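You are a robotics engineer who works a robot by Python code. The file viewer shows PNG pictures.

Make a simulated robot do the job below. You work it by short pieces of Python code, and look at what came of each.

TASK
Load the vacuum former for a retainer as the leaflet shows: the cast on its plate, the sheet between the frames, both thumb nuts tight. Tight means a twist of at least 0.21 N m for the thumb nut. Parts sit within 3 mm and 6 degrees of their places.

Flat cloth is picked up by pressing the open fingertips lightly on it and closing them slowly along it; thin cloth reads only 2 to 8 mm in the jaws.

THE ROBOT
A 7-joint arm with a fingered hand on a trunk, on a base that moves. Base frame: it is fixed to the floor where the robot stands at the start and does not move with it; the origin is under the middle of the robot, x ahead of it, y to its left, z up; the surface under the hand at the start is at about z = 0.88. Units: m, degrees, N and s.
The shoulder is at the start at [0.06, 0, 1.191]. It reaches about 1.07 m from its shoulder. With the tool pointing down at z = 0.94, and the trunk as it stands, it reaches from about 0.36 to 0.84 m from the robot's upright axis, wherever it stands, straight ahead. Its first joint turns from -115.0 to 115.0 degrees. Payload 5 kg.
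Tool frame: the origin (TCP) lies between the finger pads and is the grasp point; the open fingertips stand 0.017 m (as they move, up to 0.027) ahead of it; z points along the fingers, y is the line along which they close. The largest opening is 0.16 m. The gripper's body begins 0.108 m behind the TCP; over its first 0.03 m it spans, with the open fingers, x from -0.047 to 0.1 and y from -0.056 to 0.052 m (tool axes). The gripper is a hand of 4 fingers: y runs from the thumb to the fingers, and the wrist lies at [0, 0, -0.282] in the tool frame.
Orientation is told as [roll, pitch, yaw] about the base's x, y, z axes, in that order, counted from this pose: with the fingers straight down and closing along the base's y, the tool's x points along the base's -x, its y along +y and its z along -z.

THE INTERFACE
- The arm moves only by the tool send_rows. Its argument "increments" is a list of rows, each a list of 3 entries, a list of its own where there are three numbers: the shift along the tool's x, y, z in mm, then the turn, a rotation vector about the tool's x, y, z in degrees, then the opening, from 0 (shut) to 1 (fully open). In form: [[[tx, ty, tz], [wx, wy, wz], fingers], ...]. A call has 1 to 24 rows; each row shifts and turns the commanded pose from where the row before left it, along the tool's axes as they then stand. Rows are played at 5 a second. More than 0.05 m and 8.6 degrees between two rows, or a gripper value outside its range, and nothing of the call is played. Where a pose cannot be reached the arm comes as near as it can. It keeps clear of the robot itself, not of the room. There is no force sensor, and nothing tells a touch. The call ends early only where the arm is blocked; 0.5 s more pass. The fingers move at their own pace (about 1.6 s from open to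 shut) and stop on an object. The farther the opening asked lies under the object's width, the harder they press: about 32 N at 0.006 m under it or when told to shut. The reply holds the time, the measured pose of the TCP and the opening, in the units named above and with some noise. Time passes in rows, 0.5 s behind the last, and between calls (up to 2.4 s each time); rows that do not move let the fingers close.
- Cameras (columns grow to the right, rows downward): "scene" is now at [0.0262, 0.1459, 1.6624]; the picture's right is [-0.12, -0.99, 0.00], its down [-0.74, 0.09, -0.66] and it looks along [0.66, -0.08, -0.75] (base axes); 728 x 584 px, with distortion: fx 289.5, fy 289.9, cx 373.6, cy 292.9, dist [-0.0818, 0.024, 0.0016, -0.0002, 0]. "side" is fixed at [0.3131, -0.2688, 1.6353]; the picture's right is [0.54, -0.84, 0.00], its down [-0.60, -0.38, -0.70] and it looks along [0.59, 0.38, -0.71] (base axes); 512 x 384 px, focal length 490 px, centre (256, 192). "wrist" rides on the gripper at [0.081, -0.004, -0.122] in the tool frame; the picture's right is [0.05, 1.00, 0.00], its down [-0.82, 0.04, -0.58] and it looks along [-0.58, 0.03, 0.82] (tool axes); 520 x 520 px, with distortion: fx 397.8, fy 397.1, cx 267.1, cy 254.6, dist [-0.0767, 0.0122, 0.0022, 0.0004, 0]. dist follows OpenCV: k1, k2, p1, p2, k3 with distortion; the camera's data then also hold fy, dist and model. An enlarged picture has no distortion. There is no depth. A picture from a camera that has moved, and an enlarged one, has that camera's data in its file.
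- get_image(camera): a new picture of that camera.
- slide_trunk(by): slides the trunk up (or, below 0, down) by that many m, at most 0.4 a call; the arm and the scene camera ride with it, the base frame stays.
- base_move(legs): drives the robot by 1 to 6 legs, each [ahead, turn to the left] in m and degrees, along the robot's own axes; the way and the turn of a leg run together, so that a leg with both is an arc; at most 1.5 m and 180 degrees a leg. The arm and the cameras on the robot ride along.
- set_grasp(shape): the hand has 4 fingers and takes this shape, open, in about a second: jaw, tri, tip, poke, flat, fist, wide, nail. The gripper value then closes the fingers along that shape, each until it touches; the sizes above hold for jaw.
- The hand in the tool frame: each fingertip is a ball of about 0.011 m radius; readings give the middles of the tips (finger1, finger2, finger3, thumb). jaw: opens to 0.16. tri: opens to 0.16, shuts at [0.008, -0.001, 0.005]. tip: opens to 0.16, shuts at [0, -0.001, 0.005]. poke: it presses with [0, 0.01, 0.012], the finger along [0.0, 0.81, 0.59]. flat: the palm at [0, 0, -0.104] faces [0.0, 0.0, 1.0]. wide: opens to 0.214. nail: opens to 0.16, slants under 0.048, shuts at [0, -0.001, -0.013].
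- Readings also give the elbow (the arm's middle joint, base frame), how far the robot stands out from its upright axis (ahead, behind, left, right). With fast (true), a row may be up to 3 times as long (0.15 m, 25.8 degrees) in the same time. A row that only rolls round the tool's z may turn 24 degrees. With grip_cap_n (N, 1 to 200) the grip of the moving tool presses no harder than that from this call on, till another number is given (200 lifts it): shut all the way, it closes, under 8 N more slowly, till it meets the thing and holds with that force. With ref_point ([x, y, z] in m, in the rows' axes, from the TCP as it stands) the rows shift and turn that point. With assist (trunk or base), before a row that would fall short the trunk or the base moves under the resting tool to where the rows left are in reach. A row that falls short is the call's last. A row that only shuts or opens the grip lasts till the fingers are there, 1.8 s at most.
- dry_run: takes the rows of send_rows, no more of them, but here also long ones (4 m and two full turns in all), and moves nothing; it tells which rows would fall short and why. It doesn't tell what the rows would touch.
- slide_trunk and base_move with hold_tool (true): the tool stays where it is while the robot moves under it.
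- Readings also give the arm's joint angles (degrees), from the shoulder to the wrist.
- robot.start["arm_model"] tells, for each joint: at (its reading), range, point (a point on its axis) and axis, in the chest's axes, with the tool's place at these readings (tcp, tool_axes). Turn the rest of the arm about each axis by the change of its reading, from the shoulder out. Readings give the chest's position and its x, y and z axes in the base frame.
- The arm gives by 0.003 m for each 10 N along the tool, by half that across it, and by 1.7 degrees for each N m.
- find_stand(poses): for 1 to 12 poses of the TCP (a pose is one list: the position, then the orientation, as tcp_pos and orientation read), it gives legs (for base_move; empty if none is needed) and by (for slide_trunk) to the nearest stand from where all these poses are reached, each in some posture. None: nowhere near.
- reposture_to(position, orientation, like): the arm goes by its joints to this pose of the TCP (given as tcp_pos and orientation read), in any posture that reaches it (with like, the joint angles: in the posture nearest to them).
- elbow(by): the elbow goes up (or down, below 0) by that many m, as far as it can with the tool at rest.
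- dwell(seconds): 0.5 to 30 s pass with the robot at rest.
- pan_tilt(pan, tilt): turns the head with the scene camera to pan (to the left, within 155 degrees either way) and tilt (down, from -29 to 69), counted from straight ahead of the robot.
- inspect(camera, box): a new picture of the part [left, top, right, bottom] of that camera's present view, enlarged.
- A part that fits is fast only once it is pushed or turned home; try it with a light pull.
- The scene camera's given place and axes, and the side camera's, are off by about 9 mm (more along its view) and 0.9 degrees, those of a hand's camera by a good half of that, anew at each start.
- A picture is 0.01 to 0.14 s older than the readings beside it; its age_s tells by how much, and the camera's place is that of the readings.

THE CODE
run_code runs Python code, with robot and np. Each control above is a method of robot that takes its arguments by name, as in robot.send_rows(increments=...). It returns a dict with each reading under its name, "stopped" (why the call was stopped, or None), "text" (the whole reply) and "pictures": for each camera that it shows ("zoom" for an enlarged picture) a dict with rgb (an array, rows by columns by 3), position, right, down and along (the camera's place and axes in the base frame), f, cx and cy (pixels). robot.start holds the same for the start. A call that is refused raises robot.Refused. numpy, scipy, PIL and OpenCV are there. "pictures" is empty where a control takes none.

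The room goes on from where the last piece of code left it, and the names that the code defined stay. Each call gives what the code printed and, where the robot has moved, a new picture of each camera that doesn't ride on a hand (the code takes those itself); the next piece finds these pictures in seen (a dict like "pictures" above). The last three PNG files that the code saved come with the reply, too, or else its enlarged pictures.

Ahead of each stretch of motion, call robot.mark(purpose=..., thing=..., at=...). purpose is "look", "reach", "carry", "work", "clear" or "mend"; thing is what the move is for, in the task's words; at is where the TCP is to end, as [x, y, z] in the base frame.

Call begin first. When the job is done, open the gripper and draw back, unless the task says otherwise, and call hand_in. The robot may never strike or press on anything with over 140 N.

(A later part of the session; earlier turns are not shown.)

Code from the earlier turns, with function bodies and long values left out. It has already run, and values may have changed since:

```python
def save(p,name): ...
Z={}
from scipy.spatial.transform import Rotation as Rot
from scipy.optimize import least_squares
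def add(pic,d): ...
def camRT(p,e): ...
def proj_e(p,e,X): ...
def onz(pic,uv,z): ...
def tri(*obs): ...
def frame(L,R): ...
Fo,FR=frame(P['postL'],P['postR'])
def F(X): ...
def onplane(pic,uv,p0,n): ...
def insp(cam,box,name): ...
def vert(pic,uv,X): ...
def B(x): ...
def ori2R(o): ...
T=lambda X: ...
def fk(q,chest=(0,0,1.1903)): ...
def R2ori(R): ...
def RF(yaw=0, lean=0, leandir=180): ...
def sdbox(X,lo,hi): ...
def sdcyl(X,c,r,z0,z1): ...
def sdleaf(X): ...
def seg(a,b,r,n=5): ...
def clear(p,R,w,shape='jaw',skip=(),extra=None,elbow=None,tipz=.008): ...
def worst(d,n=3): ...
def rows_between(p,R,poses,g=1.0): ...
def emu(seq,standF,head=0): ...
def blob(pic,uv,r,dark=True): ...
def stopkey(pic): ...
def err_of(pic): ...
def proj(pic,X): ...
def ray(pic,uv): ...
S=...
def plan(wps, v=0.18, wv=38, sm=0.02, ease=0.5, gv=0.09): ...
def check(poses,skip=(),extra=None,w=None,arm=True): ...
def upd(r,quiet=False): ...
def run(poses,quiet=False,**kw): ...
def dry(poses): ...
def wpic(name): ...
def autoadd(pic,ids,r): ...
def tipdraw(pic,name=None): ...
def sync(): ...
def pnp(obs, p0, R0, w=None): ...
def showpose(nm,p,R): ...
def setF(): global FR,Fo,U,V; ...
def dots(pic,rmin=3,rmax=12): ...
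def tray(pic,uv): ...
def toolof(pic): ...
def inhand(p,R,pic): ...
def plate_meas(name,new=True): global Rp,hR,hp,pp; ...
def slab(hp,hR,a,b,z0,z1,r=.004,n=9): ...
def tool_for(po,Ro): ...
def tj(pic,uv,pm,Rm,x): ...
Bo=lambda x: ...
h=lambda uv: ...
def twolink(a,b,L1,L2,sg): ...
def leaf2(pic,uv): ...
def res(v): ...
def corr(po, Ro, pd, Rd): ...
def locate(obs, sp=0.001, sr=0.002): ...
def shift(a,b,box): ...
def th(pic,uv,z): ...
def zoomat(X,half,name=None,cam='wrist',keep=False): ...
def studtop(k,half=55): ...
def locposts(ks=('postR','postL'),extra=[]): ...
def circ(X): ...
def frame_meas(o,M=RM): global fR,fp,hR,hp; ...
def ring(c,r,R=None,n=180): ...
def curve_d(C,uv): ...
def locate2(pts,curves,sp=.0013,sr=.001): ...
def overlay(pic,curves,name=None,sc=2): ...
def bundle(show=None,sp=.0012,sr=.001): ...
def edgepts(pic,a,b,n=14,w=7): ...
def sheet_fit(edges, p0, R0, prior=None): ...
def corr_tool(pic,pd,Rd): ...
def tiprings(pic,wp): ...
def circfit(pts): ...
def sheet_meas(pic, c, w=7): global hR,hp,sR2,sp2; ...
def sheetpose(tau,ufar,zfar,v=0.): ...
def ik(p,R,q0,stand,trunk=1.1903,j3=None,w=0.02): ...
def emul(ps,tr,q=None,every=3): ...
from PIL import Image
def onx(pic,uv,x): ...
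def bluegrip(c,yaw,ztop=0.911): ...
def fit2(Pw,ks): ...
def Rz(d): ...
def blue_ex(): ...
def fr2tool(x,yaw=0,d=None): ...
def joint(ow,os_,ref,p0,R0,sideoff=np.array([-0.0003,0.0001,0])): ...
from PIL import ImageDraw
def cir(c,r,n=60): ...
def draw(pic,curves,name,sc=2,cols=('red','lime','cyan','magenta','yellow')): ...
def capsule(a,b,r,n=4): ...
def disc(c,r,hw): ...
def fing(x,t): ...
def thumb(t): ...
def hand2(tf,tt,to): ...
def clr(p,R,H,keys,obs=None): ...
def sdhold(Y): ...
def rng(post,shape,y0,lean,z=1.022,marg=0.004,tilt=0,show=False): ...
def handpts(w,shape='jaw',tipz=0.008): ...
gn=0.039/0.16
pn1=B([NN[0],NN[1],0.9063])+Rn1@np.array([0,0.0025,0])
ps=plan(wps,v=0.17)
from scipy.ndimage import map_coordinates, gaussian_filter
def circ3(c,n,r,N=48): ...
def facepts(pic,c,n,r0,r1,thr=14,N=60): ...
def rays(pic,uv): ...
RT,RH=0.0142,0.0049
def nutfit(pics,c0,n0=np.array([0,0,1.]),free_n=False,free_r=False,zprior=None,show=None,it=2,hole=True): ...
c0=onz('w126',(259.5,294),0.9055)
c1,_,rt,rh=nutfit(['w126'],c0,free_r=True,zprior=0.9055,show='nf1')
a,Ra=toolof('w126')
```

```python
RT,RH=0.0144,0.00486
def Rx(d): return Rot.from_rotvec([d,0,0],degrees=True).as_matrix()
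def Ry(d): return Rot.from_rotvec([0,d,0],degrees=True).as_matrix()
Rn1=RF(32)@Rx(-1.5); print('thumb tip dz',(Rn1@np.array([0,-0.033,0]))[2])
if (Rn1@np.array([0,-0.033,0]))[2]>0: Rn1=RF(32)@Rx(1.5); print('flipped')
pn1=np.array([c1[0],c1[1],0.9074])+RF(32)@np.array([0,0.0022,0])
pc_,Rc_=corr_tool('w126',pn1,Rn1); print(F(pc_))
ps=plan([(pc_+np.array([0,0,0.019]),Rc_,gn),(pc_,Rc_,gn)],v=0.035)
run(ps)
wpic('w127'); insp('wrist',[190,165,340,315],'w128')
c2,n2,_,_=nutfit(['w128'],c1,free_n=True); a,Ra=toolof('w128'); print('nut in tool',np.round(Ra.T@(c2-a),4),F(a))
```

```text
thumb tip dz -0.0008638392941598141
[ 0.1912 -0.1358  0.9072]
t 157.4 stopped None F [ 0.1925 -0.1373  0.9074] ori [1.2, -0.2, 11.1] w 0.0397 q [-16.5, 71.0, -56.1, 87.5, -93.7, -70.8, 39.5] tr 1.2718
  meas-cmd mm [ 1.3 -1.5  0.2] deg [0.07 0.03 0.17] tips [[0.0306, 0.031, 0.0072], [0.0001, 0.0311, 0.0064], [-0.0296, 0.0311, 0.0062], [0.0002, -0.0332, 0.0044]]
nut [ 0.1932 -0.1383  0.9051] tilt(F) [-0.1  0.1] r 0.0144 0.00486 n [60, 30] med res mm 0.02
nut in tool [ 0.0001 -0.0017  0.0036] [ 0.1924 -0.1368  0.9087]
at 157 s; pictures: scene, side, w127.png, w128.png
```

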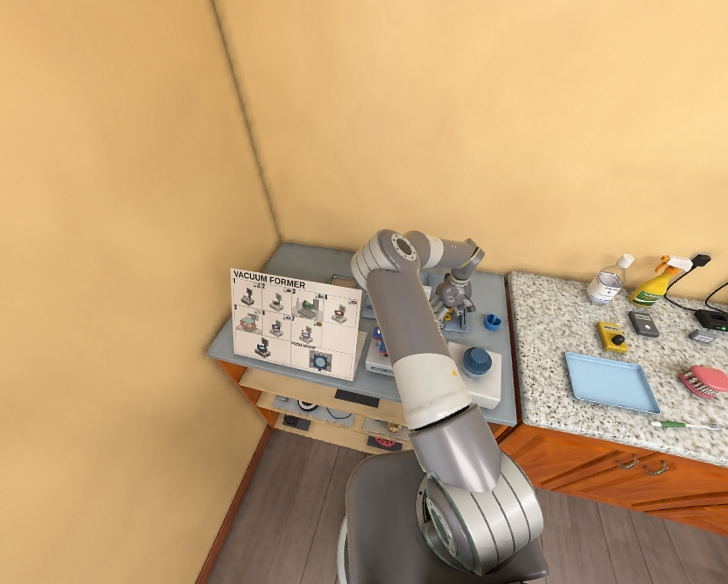

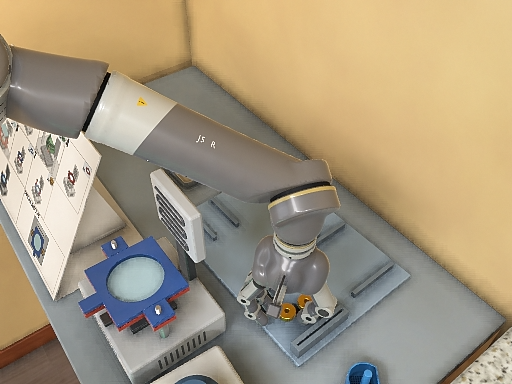

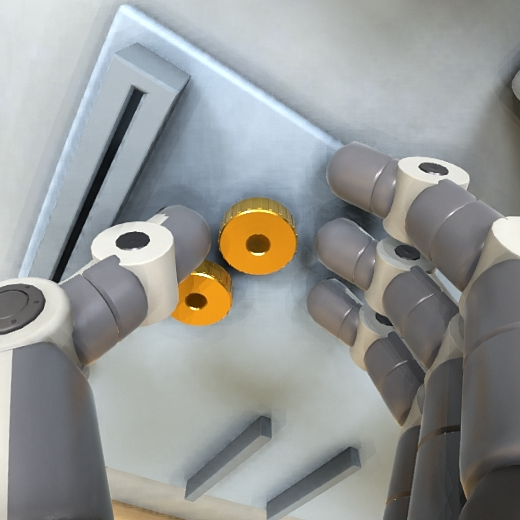

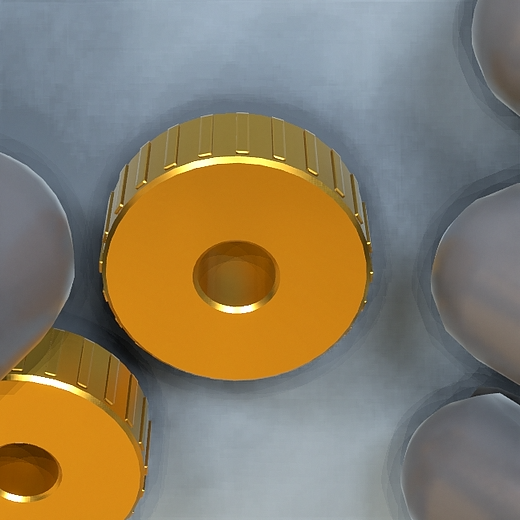

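```python
pn=S['pc']+np.array([0,0,-0.0018]); Rn=S['Rc']
run([(pn,Rn,gn),(pn,Rn,gn)]+[(pn,Rn,0.0)]*5,grip_cap_n=12)
wpic('w129'); insp('wrist',[190,165,340,315],'w130')
def nut_inhand(pic,c0=None,show=None):
    a,Ra=toolof(pic)
    if c0 is None: c0=a+Ra@nh
    c,n,_,_=nutfit([pic],c0,n0=(Ra@nhn),free_n=True,show=show,it=3)
    h=Ra.T@(c-a); hn=Ra.T@n; print('nut in tool',np.round(h,4),'axis deg',np.round(np.degrees(hn[:2]),1),'tool',np.round(F(a),4)); return h,hn,c,n
nh=np.array([0,-0.0012,0.002]); nhn=Rn1.T@np.array([0,0,1.])
nh,nhn,c3,n3=nut_inhand('w130')
```

```text
t 159.9 stopped None F [ 0.1934 -0.137   0.9067] ori [1.0, -0.2, 11.1] w 0.0181 q [-16.6, 71.1, -56.1, 87.6, -93.6, -70.6, 39.4] tr 1.2717
  meas-cmd mm [ 2.2 -1.1  1.3] deg [-0.1  -0.07  0.17] tips [[0.0298, 0.002, 0.0034], [-0.0004, 0.0241, 0.006], [-0.0299, 0.006, 0.0041], [0.0, -0.0231, 0.0032]]
nut [ 0.1919 -0.1363  0.9055] tilt(F) [-1.6  2. ] r 0.0144 0.00486 n [53, 30] med res mm 0.026
nut in tool [0.0002 0.0013 0.0015] axis deg [0.2 3.4] tool [ 0.1927 -0.1373  0.9071]
at 160 s; pictures: scene, side, w129.png, w130.png
```

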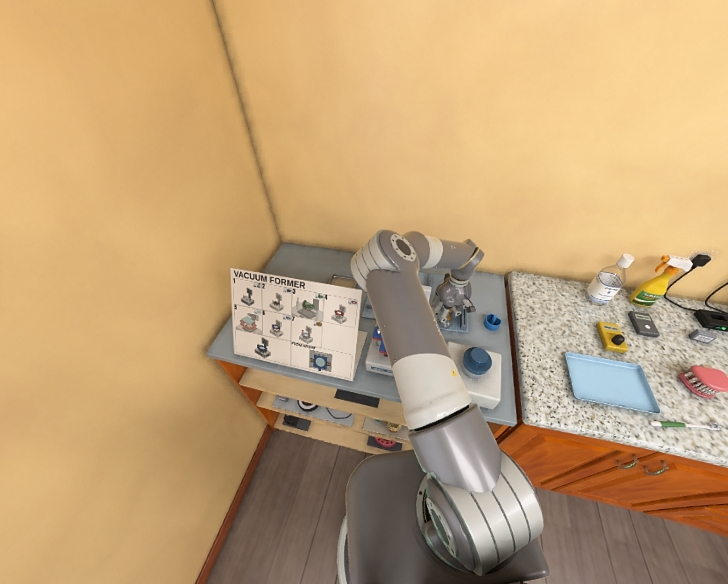

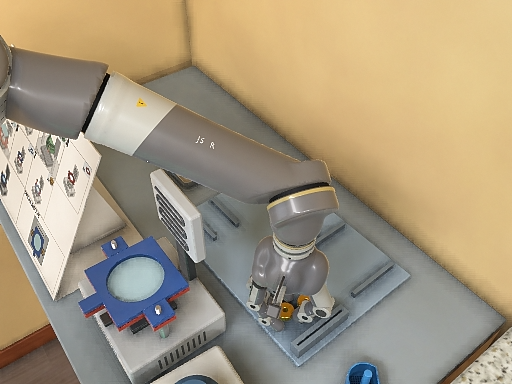

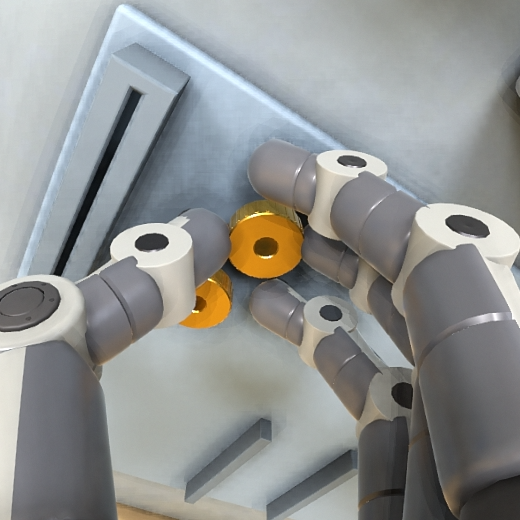

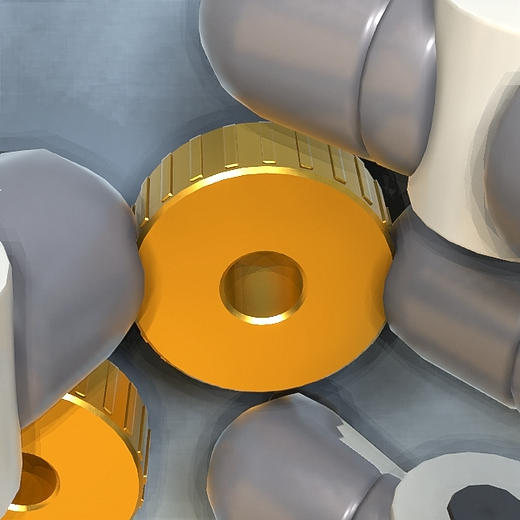

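```python
def Rlevel(yaw,hn):
    """tool rotation at this yaw that makes the held nut's axis vertical"""
    R=RF(yaw); n=R@hn; ax=np.cross(n,[0,0,1.]); 
    return Rot.from_rotvec(ax/np.linalg.norm(ax)*np.arcsin(np.linalg.norm(ax))).as_matrix()@R
def nutpose(c,yaw): R=Rlevel(yaw,nhn); return c-R@nh,R
for yaw in range(-40,100,5):
    p,R=nutpose(B([0,-0.074,1.03]),yaw)
    c=clr(p,R,hand2(0.024,0.0235,0.003),['heater','coil','leaf','pot','column']); o=clr(p,R,hand2(0.031,0.036,0.031),['heater','coil','leaf','pot','column'])
    print(yaw,round(min(c.values())*1000),round(min(o.values())*1000),end=' | ')
dofs=FR@np.array([-0.0012,0.0005,-0.0003])
def W(x,yaw): p,R=nutpose(B(x),yaw); return (p+dofs,R,0.0)
wl=[(S['pc']+np.array([0,0,0.032]),S['Rc'],0.0)]
wc=[W([0.17,-0.155,1.0],40),W([0.09,-0.17,1.07],55),W([0.01,-0.125,1.088],70),W([0,-0.076,1.08],76),W([0,-0.074,1.063],76)]
ps=plan(wl+wc,v=0.14); print()
check(ps,skip=['red','cast','plate','nutF','holder'],w=0.024)
```

```text
-40 9 -2 | -35 10 -2 | -30 11 1 | -25 11 4 | -20 14 8 | -15 17 13 | -10 20 17 | -5 24 23 | 0 27 27 | 5 29 29 | 10 29 29 | 15 28 28 | 20 27 27 | 25 26 26 | 30 26 26 | 35 26 26 | 40 26 26 | 45 23 23 | 50 19 19 | 55 15 15 | 60 12 12 | 65 9 9 | 70 7 7 | 75 6 6 | 80 6 6 | 85 5 5 | 90 -2 -2 | 95 -3 -8 | 
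16 rows; clear table:3 heater:15 former:27 coil:27 postR:30 | ik err 0.0 [ -49.   45.  -74.  122. -108.  -71.    0.]
at 160 s; pictures: none, as the robot has not moved
```

```python
robot.mark(purpose="carry",thing="thumb nut",at=[float(x) for x in W([0,-0.074,1.033],76)[0]])
run(plan(wl,v=0.06))
insp('wrist',[190,165,340,315],'w131')
h_,hn_,_,_=nut_inhand('w131')
if np.linalg.norm(h_-nh)<0.002:
    nh,nhn=h_,hn_
    wc=[W([0.17,-0.155,1.0],40),W([0.09,-0.17,1.07],55),W([0.01,-0.125,1.088],70),W([0,-0.076,1.08],76),W([0,-0.074,1.063],76)]
    run(plan(wc,v=0.14))
    wpic('w132'); insp('wrist',[180,120,360,330],'w133')
```

```text
t 161.4 stopped None F [ 0.1922 -0.1375  0.9367] ori [1.1, -0.2, 11.2] w 0.016 q [-17.3, 68.2, -57.5, 88.5, -95.2, -72.7, 40.8] tr 1.2718
  meas-cmd mm [ 1.  -1.7 -0.7] deg [-0.02 -0.02  0.27] tips [[0.0302, 0.0009, 0.0042], [0.0003, 0.0249, 0.0076], [-0.0304, 0.0035, 0.0039], [0.0, -0.0231, 0.0032]]
nut [ 0.1915 -0.1346  0.9342] tilt(F) [-2.6  3.6] r 0.0144 0.00486 n [53, 30] med res mm 0.024
nut in tool [-0.      0.002   0.0025] axis deg [0.1 5.6] tool [ 0.1925 -0.1363  0.9366]
t 164.8 stopped None F [ 0.0013 -0.0751  1.064 ] ori [5.8, -0.2, 55.1] w 0.0137 q [-45.9, 43.8, -71.5, 120.0, -109.7, -73.1, 1.7] tr 1.2713
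  meas-cmd mm [ 0.4 -1.1 -1. ] deg [0.3  0.11 0.08] tips [[0.03, -0.0002, 0.004], [-0.0003, 0.0239, 0.0071], [-0.0304, 0.0035, 0.0039], [0.0, -0.0246, 0.0038]]
at 165 s; pictures: scene, side, w131.png, w132.png, w133.png
```

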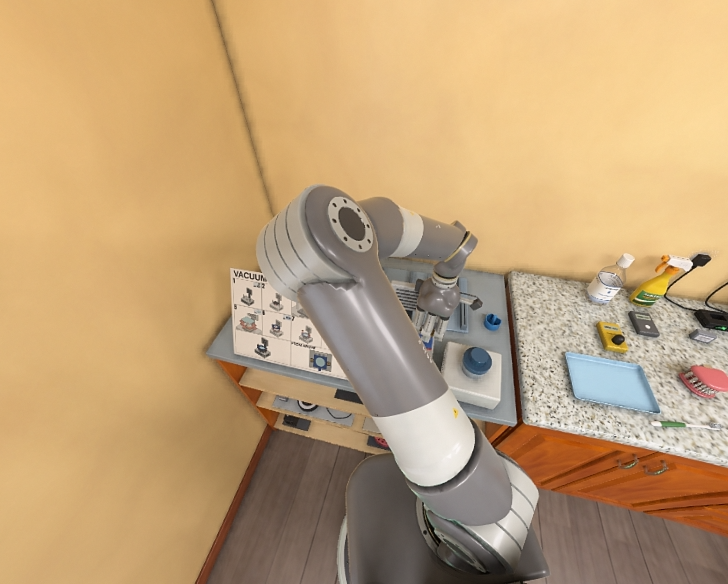

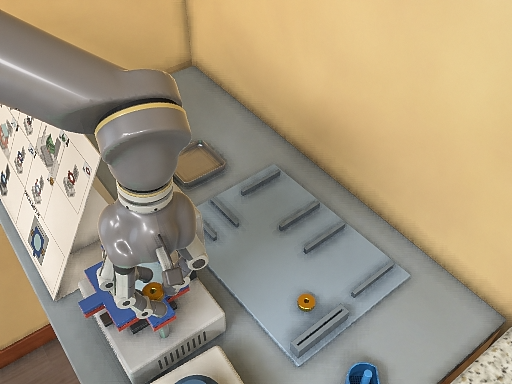

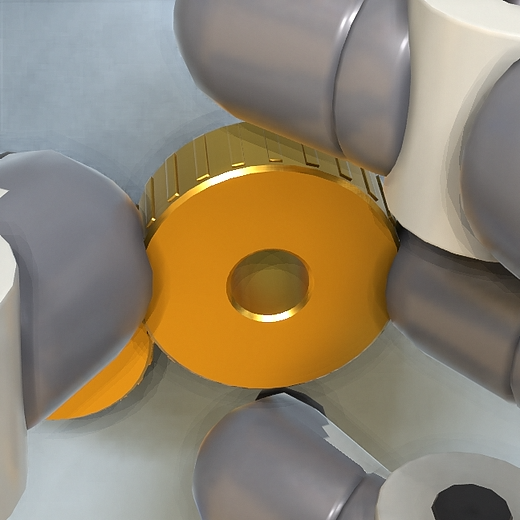

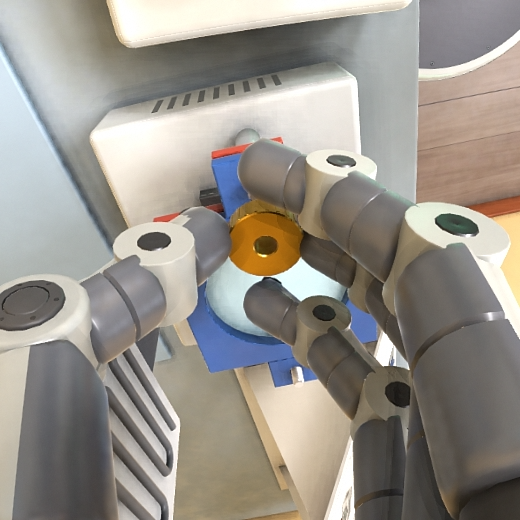

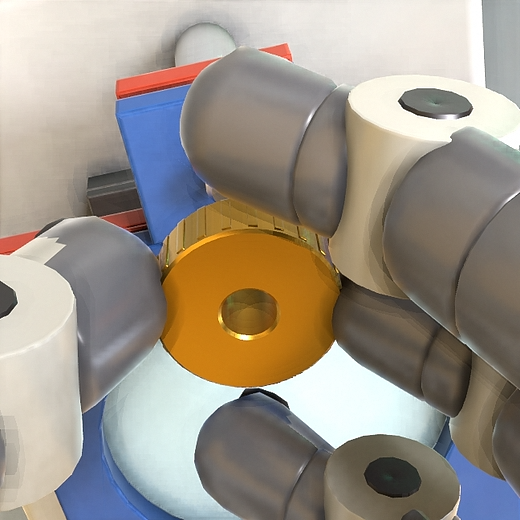

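```python
insp('wrist',[200,120,290,210],'w134'); insp('wrist',[195,310,325,400],'w135'); insp('side',[120,270,200,340],'s50')
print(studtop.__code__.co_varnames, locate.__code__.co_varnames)
for pic,uv,k in (('s46',(381,225),'eRB'),('s46',(250,304),'eRF'),('s49',(309,27),'rBL'),('s49',(205,26),'eLB'),('s49',(135,60),'eLF'),('w124',(450,318),'eLF'),('w124',(98,304),'eLB')):
    print(k,np.round(F(onz(pic,uv,1.006)),4))
print('studs',F(onz('s46',(279.5,191),1.0208)),F(onz('w123',(240,76),1.0208)),F(onz('w124',(211,311),1.0208)),F(onz('s49',(179,47.5),1.0208)))
print('red',F(onz('s46',(389,244),0.998)),F(onz('s46',(260,326),0.998)))
```

```text
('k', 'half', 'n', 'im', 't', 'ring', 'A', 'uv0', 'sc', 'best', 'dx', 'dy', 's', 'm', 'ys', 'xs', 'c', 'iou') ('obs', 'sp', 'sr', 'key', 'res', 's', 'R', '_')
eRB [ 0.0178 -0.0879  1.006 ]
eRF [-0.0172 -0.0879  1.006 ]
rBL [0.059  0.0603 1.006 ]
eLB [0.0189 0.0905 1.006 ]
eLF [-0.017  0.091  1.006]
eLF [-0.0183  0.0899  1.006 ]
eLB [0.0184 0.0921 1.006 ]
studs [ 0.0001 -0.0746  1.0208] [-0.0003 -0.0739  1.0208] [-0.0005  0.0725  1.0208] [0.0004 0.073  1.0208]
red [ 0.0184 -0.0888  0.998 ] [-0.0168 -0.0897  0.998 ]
at 165 s; pictures: w134.png, w135.png, s50.png
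```

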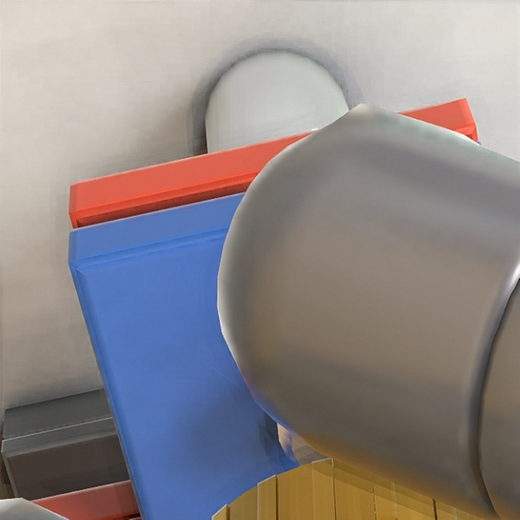

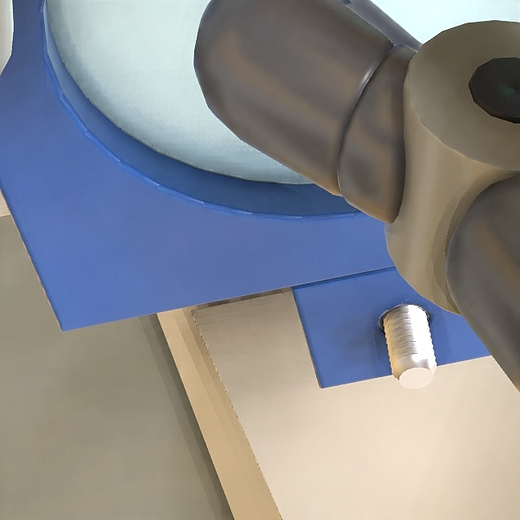

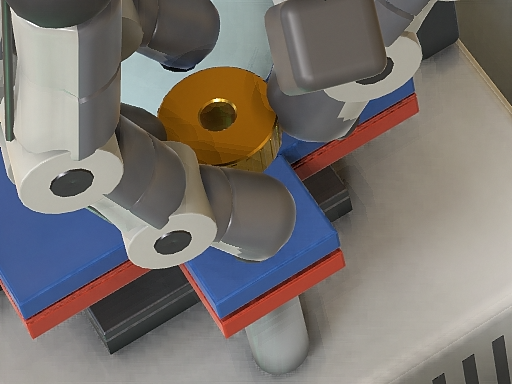

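```python
nh,nhn,c4,n4=nut_inhand('w133')
REF=[('w134',(70,261),(0.0177,-0.0876,1.006)),('w134',(69,212),(0.0181,-0.0884,0.998)),('w134',(472,122),(-0.0172,-0.0888,0.998)),('w135',(416,377),(0,0.074,1.0208)),('w135',(63,331),(0.0587,0.0600,1.006)),('w135',(321,388),(0.0183,0.0900,1.006))]
for pic,uv,x in REF: print(np.round((F(onz(pic,uv,x[2]))-x)*1000,1))
def camoff(REF,sig=0.001):
    def res(d): 
        o=[]
        for pic,uv,x in REF:
            X_=B(x); dist=np.linalg.norm(X_-np.array(Z[pic]['position']))
            o+=list((np.ravel(proj(pic,X_-d))-uv)/Z[pic]['f']*dist/0.0003)
        return np.array(o+list(d/sig))
    s=least_squares(res,np.zeros(3),x_scale=1e-3); print('cam offset',np.round(FR.T@s.x*1000,2),'rms',round(np.sqrt(np.mean(s.fun**2)),2)); return s.x
d=camoff(REF); print('nut wrist',F(c4+d))
zz=(c4+d)[2]
cs,_,_,_=nutfit(['s50'],onz('s50',(217.5,115),zz),zprior=zz,free_r=True); print('nut side',F(cs)+[-0.0001,0.0006,0],F(onz('s50',(217.5,115),zz)))
```

```text
nut [-0.0013 -0.0748  1.0635] tilt(F) [ 2.9 -0.5] r 0.0144 0.00486 n [52, 30] med res mm 0.041
nut in tool [0.0002 0.0011 0.0027] axis deg [-0.5  2.8] tool [ 0.    -0.075  1.066]
[-0.3 -0.8  0. ]
[-0.7 -1.2  0. ]
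[-1.3 -1.1  0. ]
[-1.1 -0.6  0. ]
[-0.   1.6  0. ]
[-1.1  1.9  0. ]
cam offset [ 0.97  1.6  -1.84] rms 1.5
nut wrist [-0.0004 -0.0732  1.0616]
nut [-0.0003 -0.0731  1.0616] tilt(F) [0. 0.] r 0.01458 0.00476 n [47, 30] med res mm 0.137
nut side [-0.0004 -0.0725  1.0616] [-0.0003 -0.0733  1.0616]
at 165 s; pictures: none, as the robot has not moved
```

```python
def movenut(c,n,cd,dyaw=0,frac=1.0):
    ax=np.cross(n,[0,0,1.]); D=Rz(dyaw)@Rot.from_rotvec(ax*frac).as_matrix()
    return cd+D@(S['pc']-c),D@S['Rc']
cn=B([-0.0004,-0.073,1.0616])
pA,RA=movenut(cn,n4,B([0,-0.074,1.039]),0,0.9)
ps=plan([(pA,RA,0.0)],v=0.035); check(ps,skip=['red','cast','plate','nutF','holder'],w=0.024)
run(ps)
insp('wrist',[180,120,360,330],'w136'); insp('wrist',[195,130,285,220],'w137'); insp('wrist',[195,330,325,420],'w138'); insp('side',[120,270,200,340],'s51')
nh,nhn,c4,n4=nut_inhand('w136')
```

```text
6 rows; clear heater:11 postR:14 blue:19 coil:28 column:65 | ik err 0.0 [ -47.   45.  -70.  123. -107.  -67.   -3.]
t 166.3 stopped None F [ 0.0016 -0.077   1.0406] ori [3.1, -0.2, 55.1] w 0.0124 q [-46.5, 45.9, -70.6, 122.7, -106.8, -67.8, -2.9] tr 1.2716
  meas-cmd mm [ 0.4 -1.9 -1.8] deg [0.06 0.12 0.08] tips [[0.0301, -0.0017, 0.0043], [-0.0003, 0.0239, 0.0071], [-0.0304, 0.0028, 0.0036], [0.0, -0.0246, 0.0038]]
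nut [ 0.0002 -0.0762  1.0398] tilt(F) [ 0.8 -0.4] r 0.0144 0.00486 n [56, 30] med res mm 0.036
nut in tool [-0.0001  0.0011  0.0033] axis deg [-0.   2.2] tool [ 0.0014 -0.0767  1.0431]
at 166 s; pictures: scene, side, w137.png, w138.png, s51.png
```

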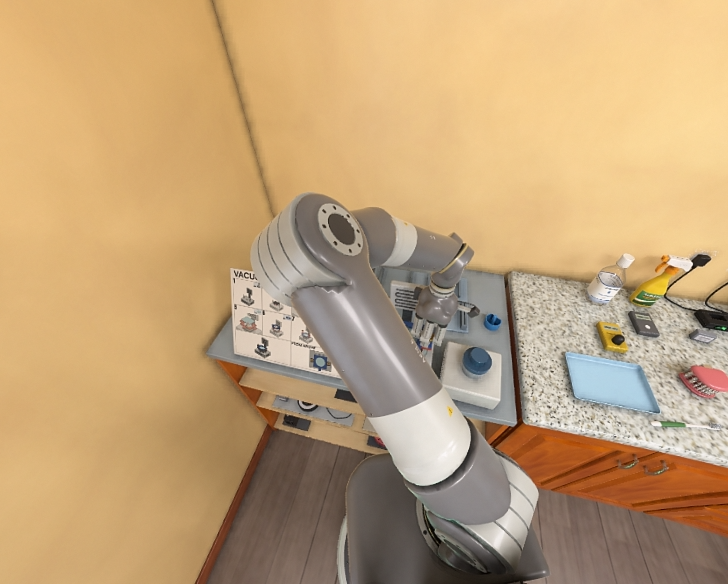

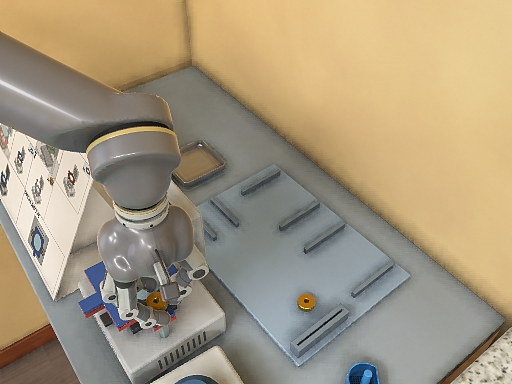

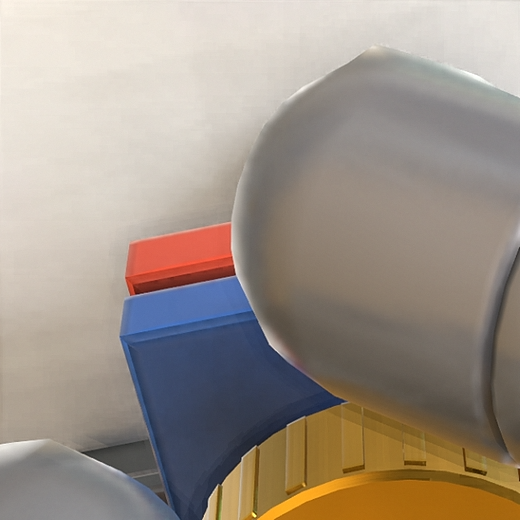

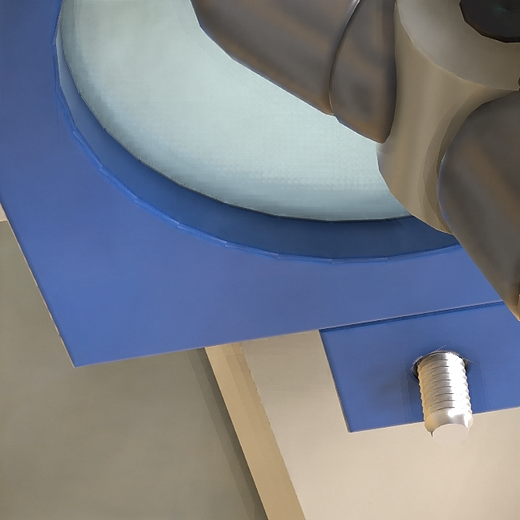

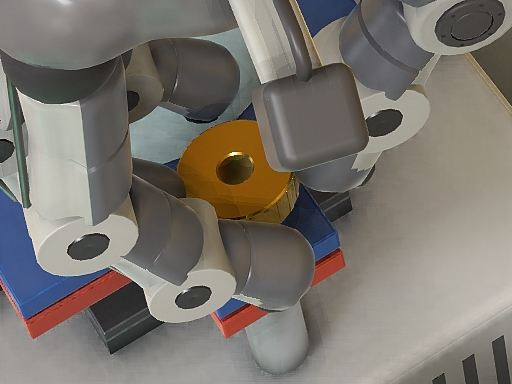

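```python
REF=[('w137',(120,336),(0.0177,-0.0876,1.006)),('w137',(125,277),(0.0181,-0.0884,0.998)),('w138',(451,436),(0,0.074,1.0208)),('w138',(75,367),(0.0587,0.0600,1.006)),('w138',(350,432),(0.0183,0.0900,1.006))]
for pic,uv,x in REF: print(np.round((F(onz(pic,uv,x[2]))-x)*1000,1))
d=camoff(REF); print('nut wrist',F(c4+d))
for dz in (0,0.001):
    zz=(c4+d)[2]+dz; print('side',F(onz('s51',(236,168),zz)), 'stud in side',F(onz('s46',(279.5,191),1.0208)))
```

```text
[ 1.1 -0.9  0. ]
[ 0.5 -1.3  0. ]
[0.3 0.7 0. ]
[1.7 2.4 0. ]
[0.4 3.  0. ]
cam offset [-0.22  1.98 -2.49] rms 1.6
nut wrist [ 0.     -0.0743  1.0373]
side [ 0.0007 -0.0741  1.0373] stud in side [ 0.0001 -0.0746  1.0208]
side [ 0.0005 -0.0747  1.0383] stud in side [ 0.0001 -0.0746  1.0208]
at 166 s; pictures: none, as the robot has not moved
```

```python
pA=S['pc']+FR@np.array([-0.0002,0,-0.006])
run(plan([(pA,S['Rc'],0.0)],v=0.012))
insp('wrist',[180,120,360,330],'w139'); insp('side',[120,270,200,340],'s52'); insp('wrist',[195,330,325,440],'w140')
nh,nhn,c4,n4=nut_inhand('w139')
```

```text
t 168.0 stopped None F [ 0.0019 -0.077   1.0357] ori [3.1, -0.1, 55.1] w 0.0123 q [-46.0, 46.3, -69.8, 122.7, -106.3, -67.3, -3.6] tr 1.2716
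  meas-cmd mm [ 0.9 -2.  -0.7] deg [-0.04  0.14  0.08] tips [[0.0301, -0.0017, 0.0043], [-0.0003, 0.0239, 0.0071], [-0.0304, 0.0028, 0.0036], [0.0, -0.0246, 0.0038]]
nut [ 0.0008 -0.0758  1.0337] tilt(F) [-0.4 -4.3] r 0.0144 0.00486 n [55, 30] med res mm 0.069
nut in tool [0.0002 0.0011 0.0028] axis deg [4.1 2.5] tool [ 0.0021 -0.0759  1.0364]
at 168 s; pictures: scene, side, w139.png, s52.png, w140.png
```

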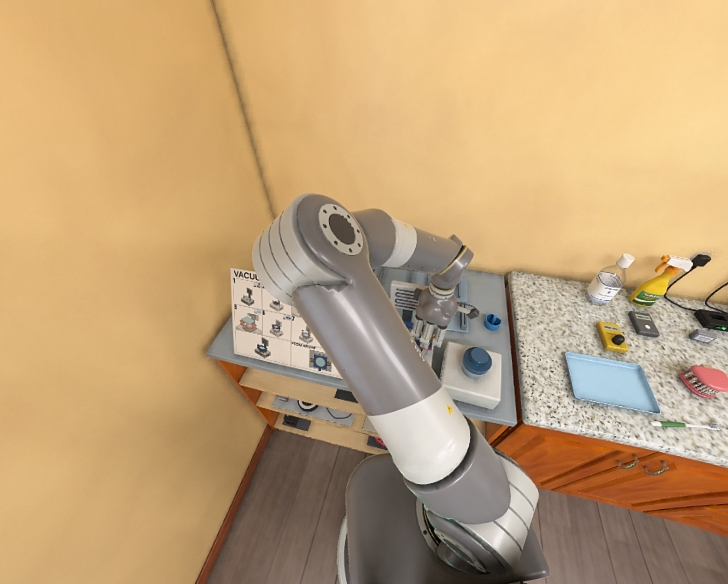

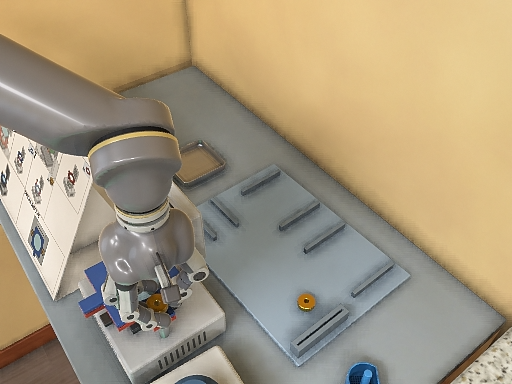

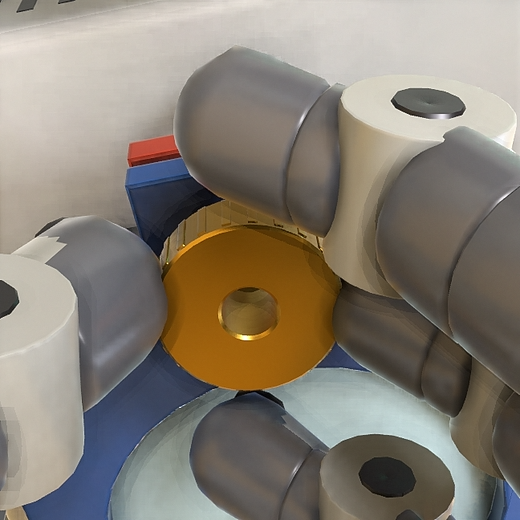

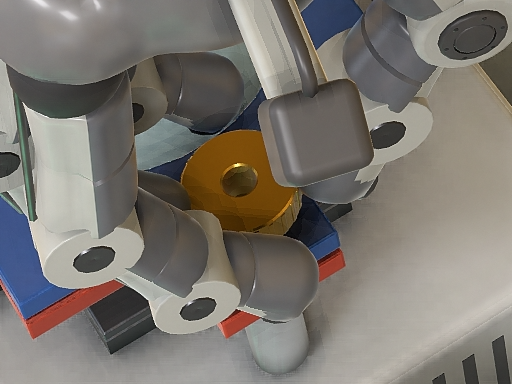

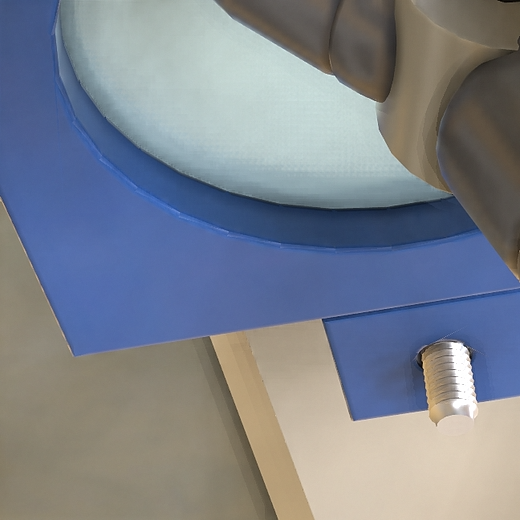

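```python
REF=[('w139',(125,187),(0.0177,-0.0876,1.006)),('w139',(127.5,158),(0.0181,-0.0884,0.998)),('w140',(455,426),(0,0.074,1.0208)),('w140',(75,356),(0.0587,0.0600,1.006)),('w140',(353,420),(0.0183,0.0900,1.006))]
for pic,uv,x in REF: print(np.round((F(onz(pic,uv,x[2]))-x)*1000,1))
d=camoff(REF); print('nut wrist',F(c4+d),'bottom',F(c4+d-0.0155*n4))
for dz in (0,0.001):
    zz=(c4+d)[2]+dz; print('side',F(onz('s52',(239.5,180),zz)))
cs,ns,_,_=nutfit(['s52'],onz('s52',(239.5,180),(c4+d)[2]),zprior=(c4+d)[2],free_n=True,free_r=True,show='nf2')
insp('wrist',[235,215,295,275],'w141')
```

```text
[ 1.5 -0.1  0. ]
[ 0.6 -1.   0. ]
[ 0.6 -0.8  0. ]
[1.4 1.6 0. ]
[0.5 1.7 0. ]
cam offset [-0.64  0.93 -1.07] rms 1.57
nut wrist [ 0.0002 -0.0749  1.0326] bottom [ 0.0003 -0.0737  1.0171]
side [ 0.0005 -0.0747  1.0326]
side [ 0.0004 -0.0754  1.0336]
nut [ 0.0004 -0.0745  1.0326] tilt(F) [ 1.2 -5.8] r 0.01438 0.00481 n [41, 30] med res mm 0.093
at 168 s; pictures: nf2.png, w141.png
```

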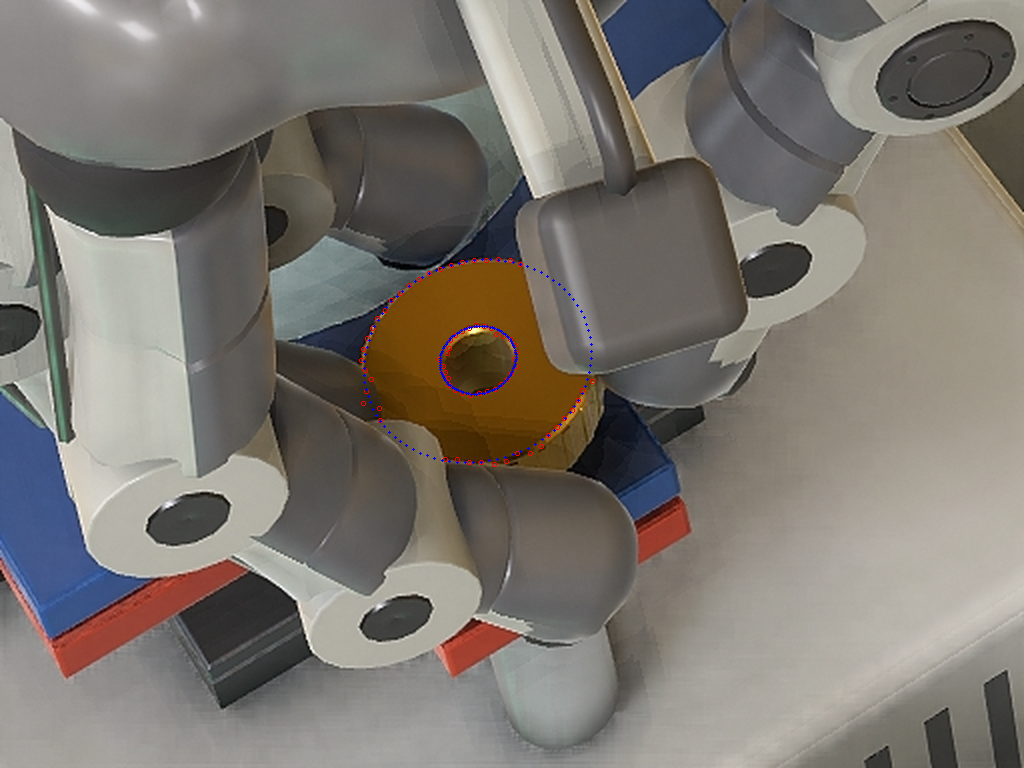

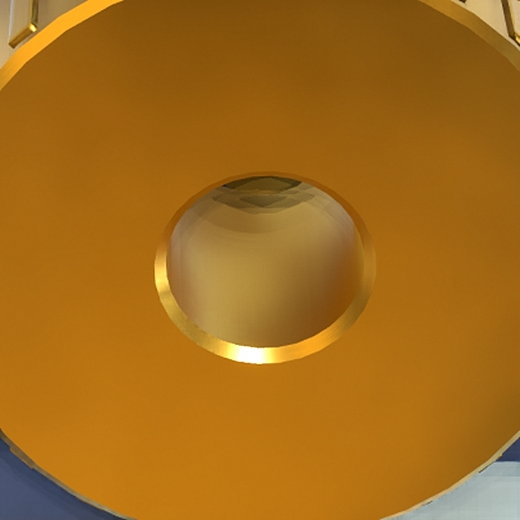

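```python
robot.mark(purpose="work",thing="thumb nut",at=[float(x) for x in S['pc']])
p0=S['pc']+FR@np.array([-0.0002,0.0009,0]); R0=S['Rc']; cc=p0+R0@nh
ps=[(p0,R0,0.0)]
angs=np.cumsum([4,7,8.4,8.4,8.4,8.4,8.4,8.4,8.4,8.4,8.4,5,2.4])
for a_ in angs:
    D=Rz(-a_); ps.append((cc+D@(p0-cc)-np.array([0,0,0.0006*a_/94]),D@R0,0.0))
check(ps,skip=['red','cast','plate','nutF','holder'],w=0.024)
run(ps)
wpic('w142'); insp('wrist',[180,120,360,330],'w143'); insp('wrist',[235,215,295,275],'w144')
nh,nhn,c4,n4=nut_inhand('w143')
```

```text
14 rows; clear heater:9 postR:10 coil:12 blue:12 column:35 | ik err 0.0 [-50.  49. -75. 127. -97. -68.  83.]
t 171.1 stopped None F [-0.0004 -0.0776  1.0364] ori [2.9, -0.1, -38.5] w 0.0123 q [-49.7, 49.4, -75.0, 126.9, -96.7, -68.0, 82.6] tr 1.2717
  meas-cmd mm [ 0.3 -2.3  0.6] deg [-0.05  0.09  0.48] tips [[0.0301, -0.0017, 0.0043], [-0.0003, 0.0239, 0.0071], [-0.0297, 0.0024, 0.004], [0.0, -0.0246, 0.0038]]
nut [-0.0017 -0.076   1.0325] tilt(F) [-0.8 -0.6] r 0.0144 0.00486 n [52, 30] med res mm 0.036
nut in tool [0.0004 0.0011 0.0024] axis deg [0.4 2.2] tool [-0.0017 -0.0773  1.0348]
at 171 s; pictures: scene, side, w142.png, w143.png, w144.png
```

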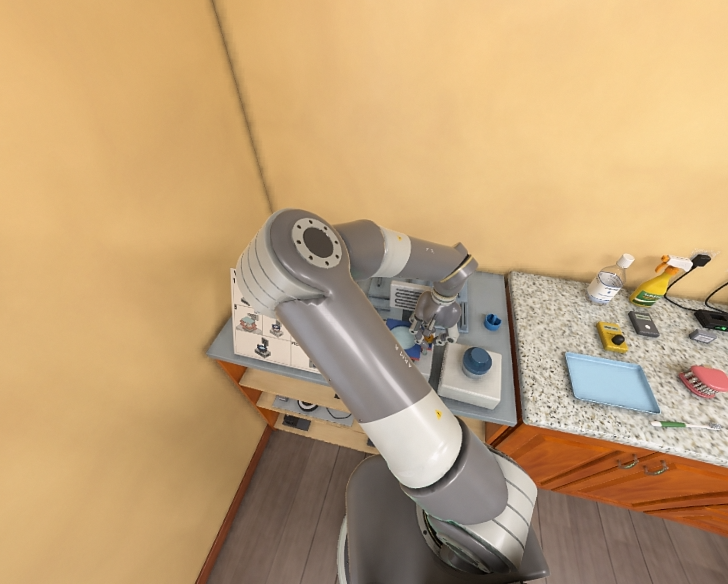

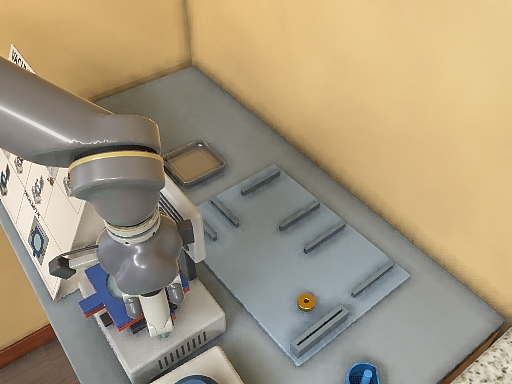

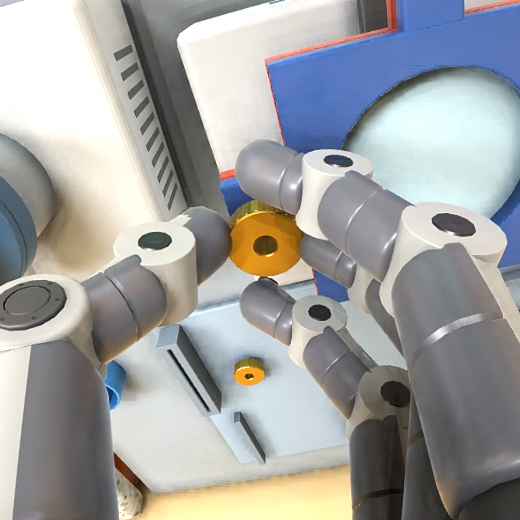

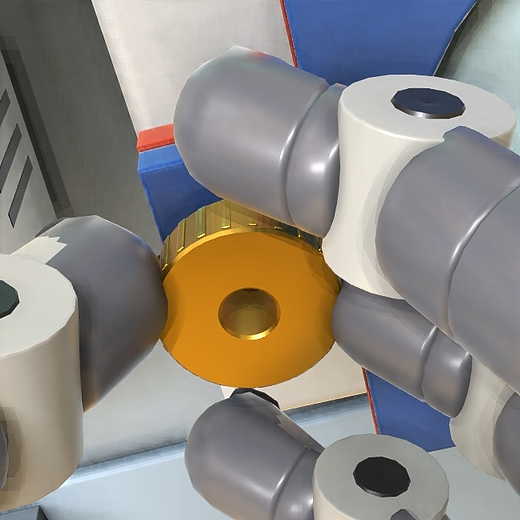

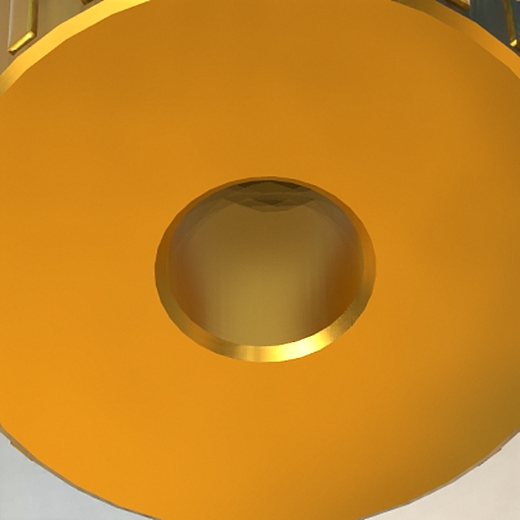

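```python
cc=S['pc']+S['Rc']@nh    # nut top centre in commanded coordinates
print(F(cc))
Rup=RF(-18); pup=np.array([cc[0],cc[1],cc[2]+0.0003])+Rup@np.array([0,0.0005,0])
go=0.042/0.16
def rollrows(p,R,tot,g,steps,dz=0):
    out=[]; s=np.cumsum(steps)/np.sum(steps)
    for f in s: out.append((p+np.array([0,0,dz*f]),R@Rz(-tot*f),g))
    return out
ps=[(S['pc'],S['Rc'],go),(pup,Rup,go)]+rollrows(pup,Rup,98,go,[14,23,23,23,15])
print(np.round(FR.T@ps[-1][1],3)); check(ps,skip=['red','cast','plate','nutF','holder']); dry(ps)
run(ps)
wpic('w145'); insp('wrist',[180,150,350,320],'w146'); insp('side',[120,270,200,340],'s53')
nhn=np.array([0,0,-1.]); nh=np.array([0,-0.0005,0])
nh,nhn,c5,n5=nut_inhand('w146')
```

```text
[-0.0007 -0.074   1.0335]
[[-0.174 -0.985  0.   ]
 [-0.985  0.174  0.   ]
 [ 0.     0.    -1.   ]]
7 rows; clear coil:9 heater:11 blue:11 postR:17 column:27 | ik err 0.0 [ -49.   45.  -70.  125. -107.  -62.   -9.]
every row is in reach
t 173.8 stopped None F [ 0.0014 -0.075   1.0324] ori [0.2, -0.2, 59.3] w 0.0421 q [-44.1, 38.4, -63.5, 125.3, -115.8, -55.4, -6.6] tr 1.2704
  meas-cmd mm [ 1.9 -1.5 -1.4] deg [0.23 0.16 0.28] tips [[0.0297, 0.0312, 0.006], [0.0004, 0.0323, 0.0069], [-0.0299, 0.0316, 0.0064], [-0.0002, -0.0344, 0.0038]]
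nut [ 0.0008 -0.0758  1.0292] tilt(F) [-0.1  0.2] r 0.0144 0.00486 n [60, 30] med res mm 0.025
nut in tool [0.0001 0.     0.0037] axis deg [-0.4  0.1] tool [ 0.0008 -0.0757  1.033 ]
at 174 s; pictures: scene, side, w145.png, w146.png, s53.png
```

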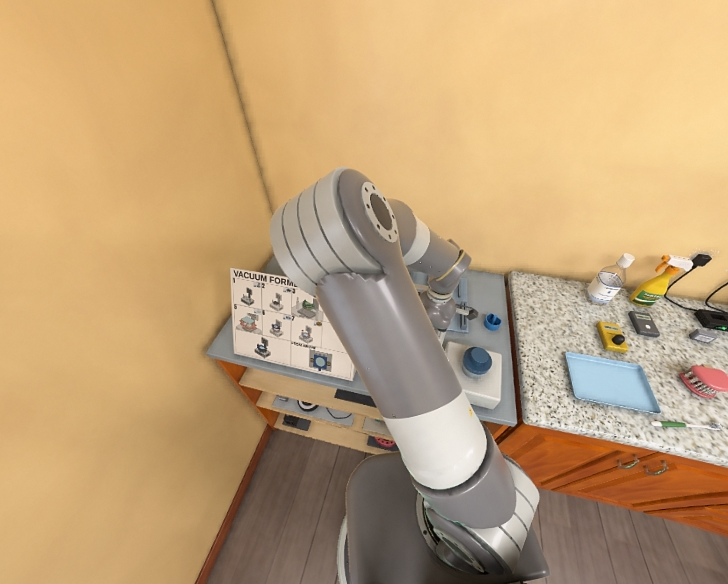

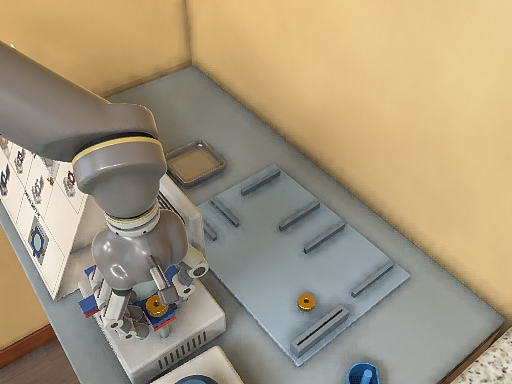

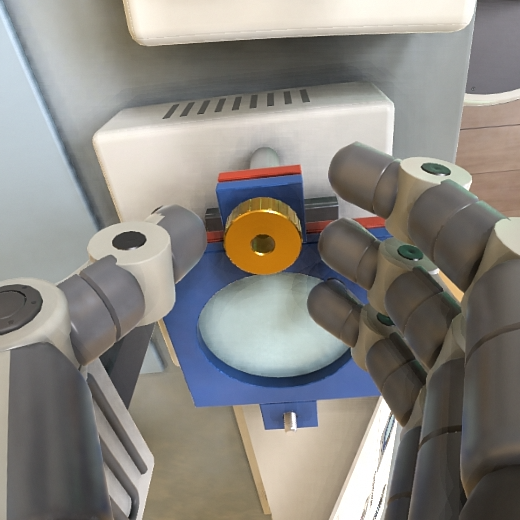

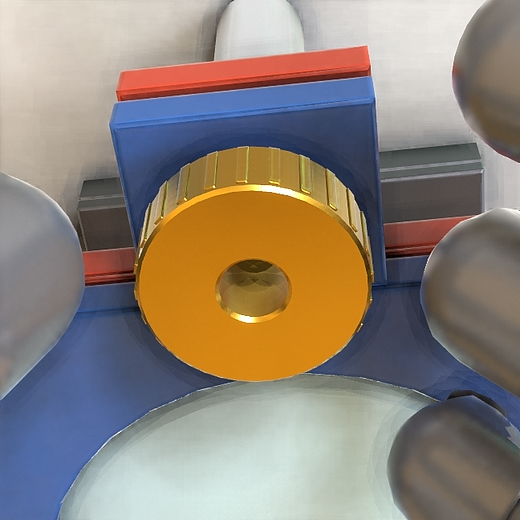

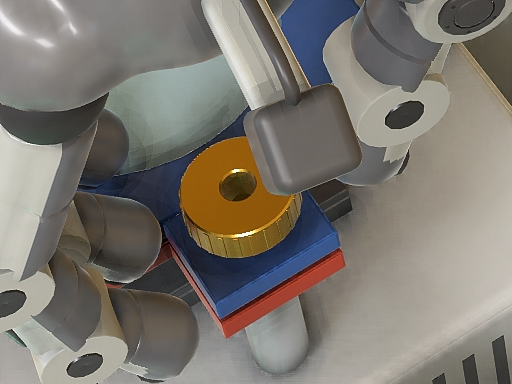

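```python
def nutz_side(pic,post,z0):
    ax=np.array([0.0001,-0.0746]) if post<0 else np.array([0.0004,0.0730])
    c,_,_,_=nutfit([pic],B([ax[0],ax[1],z0]),zprior=z0,free_r=True,it=3)
    cam=np.array(Z[pic]['position']); uv=np.ravel(proj(pic,c)); A=F(onz(pic,uv,z0)); B_=F(onz(pic,uv,z0+0.01)); d=(B_-A)
    t=((ax-A[:2])@d[:2])/(d[:2]@d[:2]); X_=A+t*d; print('nut top z',round(X_[2],5),'miss',np.round((X_[:2]-ax)*1000,2)); return X_[2]
z1=nutz_side('s53',-1,1.030)
insp('wrist',[235,215,295,275],'w147')
```

```text
nut [-0.0001 -0.0739  1.03  ] tilt(F) [0. 0.] r 0.01453 0.00486 n [42, 29] med res mm 0.047
nut top z 1.03093 miss [-0.37  0.11]
at 174 s; pictures: w147.png
```

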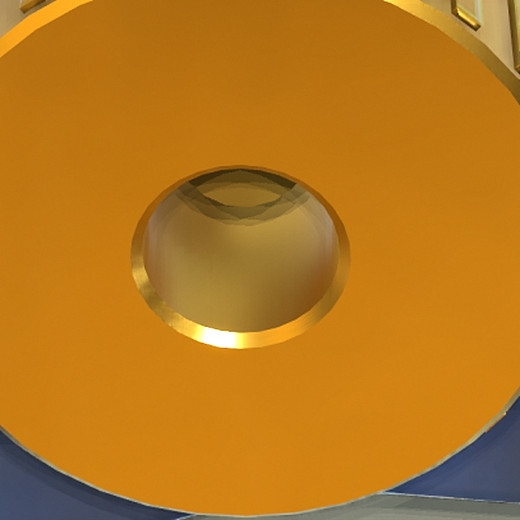

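```python
p0=S['pc']+np.array([0,0,-0.004]); R0=S['Rc']; gc=0.022/0.16
ps=[(p0,R0,go),(p0,R0,gc)]+rollrows(p0,R0,-98,gc,[14,23,23,23,15],dz=-0.001)
run(ps,grip_cap_n=16)
insp('wrist',[180,150,350,320],'w148'); _=nut_inhand('w148')
p1,R1=S['pc'],S['Rc']
run([(p1,R1,go)]+rollrows(p1,R1,98,go,[14,23,23,23,15]))
insp('wrist',[180,150,350,320],'w149'); insp('side',[120,270,200,340],'s54')
nh,nhn,c5,n5=nut_inhand('w149')
z2=nutz_side('s54',-1,1.030)
```

```text
t 176.3 stopped None F [-0.     -0.0764  1.0284] ori [0.2, 0.0, -38.6] w 0.0238 q [-48.8, 46.7, -71.0, 125.5, -104.3, -63.0, 87.0] tr 1.2704
  meas-cmd mm [ 0.5 -2.9 -0.4] deg [ 0.19 -0.06  0.38] tips [[0.0295, 0.0208, 0.0057], [0.0005, 0.0235, 0.0062], [-0.03, 0.019, 0.0056], [0.0008, -0.0251, 0.0042]]
nut [ 0.0005 -0.0733  1.03  ] tilt(F) [-0.1  0.1] r 0.0144 0.00486 n [60, 30] med res mm 0.024
nut in tool [-0.0003  0.0009  0.0004] axis deg [0.1 0.2] tool [-0.0001 -0.0741  1.0303]
t 178.8 stopped None F [ 0.0006 -0.0747  1.0291] ori [0.0, -0.1, 59.5] w 0.0407 q [-40.7, 35.8, -58.7, 125.4, -120.5, -51.6, -4.9] tr 1.2718
  meas-cmd mm [ 1.1 -1.1  0.3] deg [ 0.1  -0.02  0.48] tips [[0.0297, 0.0324, 0.0057], [0.0, 0.0319, 0.0069], [-0.0304, 0.0302, 0.0057], [0.0005, -0.0325, 0.0036]]
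nut [-0.0004 -0.0741  1.0297] tilt(F) [0.  0.1] r 0.0144 0.00486 n [60, 30] med res mm 0.028
nut in tool [-0.0001 -0.     -0.0002] axis deg [-0.2  0. ] tool [-0.0005 -0.0742  1.0295]
nut [-0.0002 -0.0741  1.03  ] tilt(F) [0. 0.] r 0.0145 0.00487 n [41, 28] med res mm 0.05
nut top z 1.03057 miss [-0.37  0.11]
at 179 s; pictures: scene, side, w148.png, w149.png, s54.png
```

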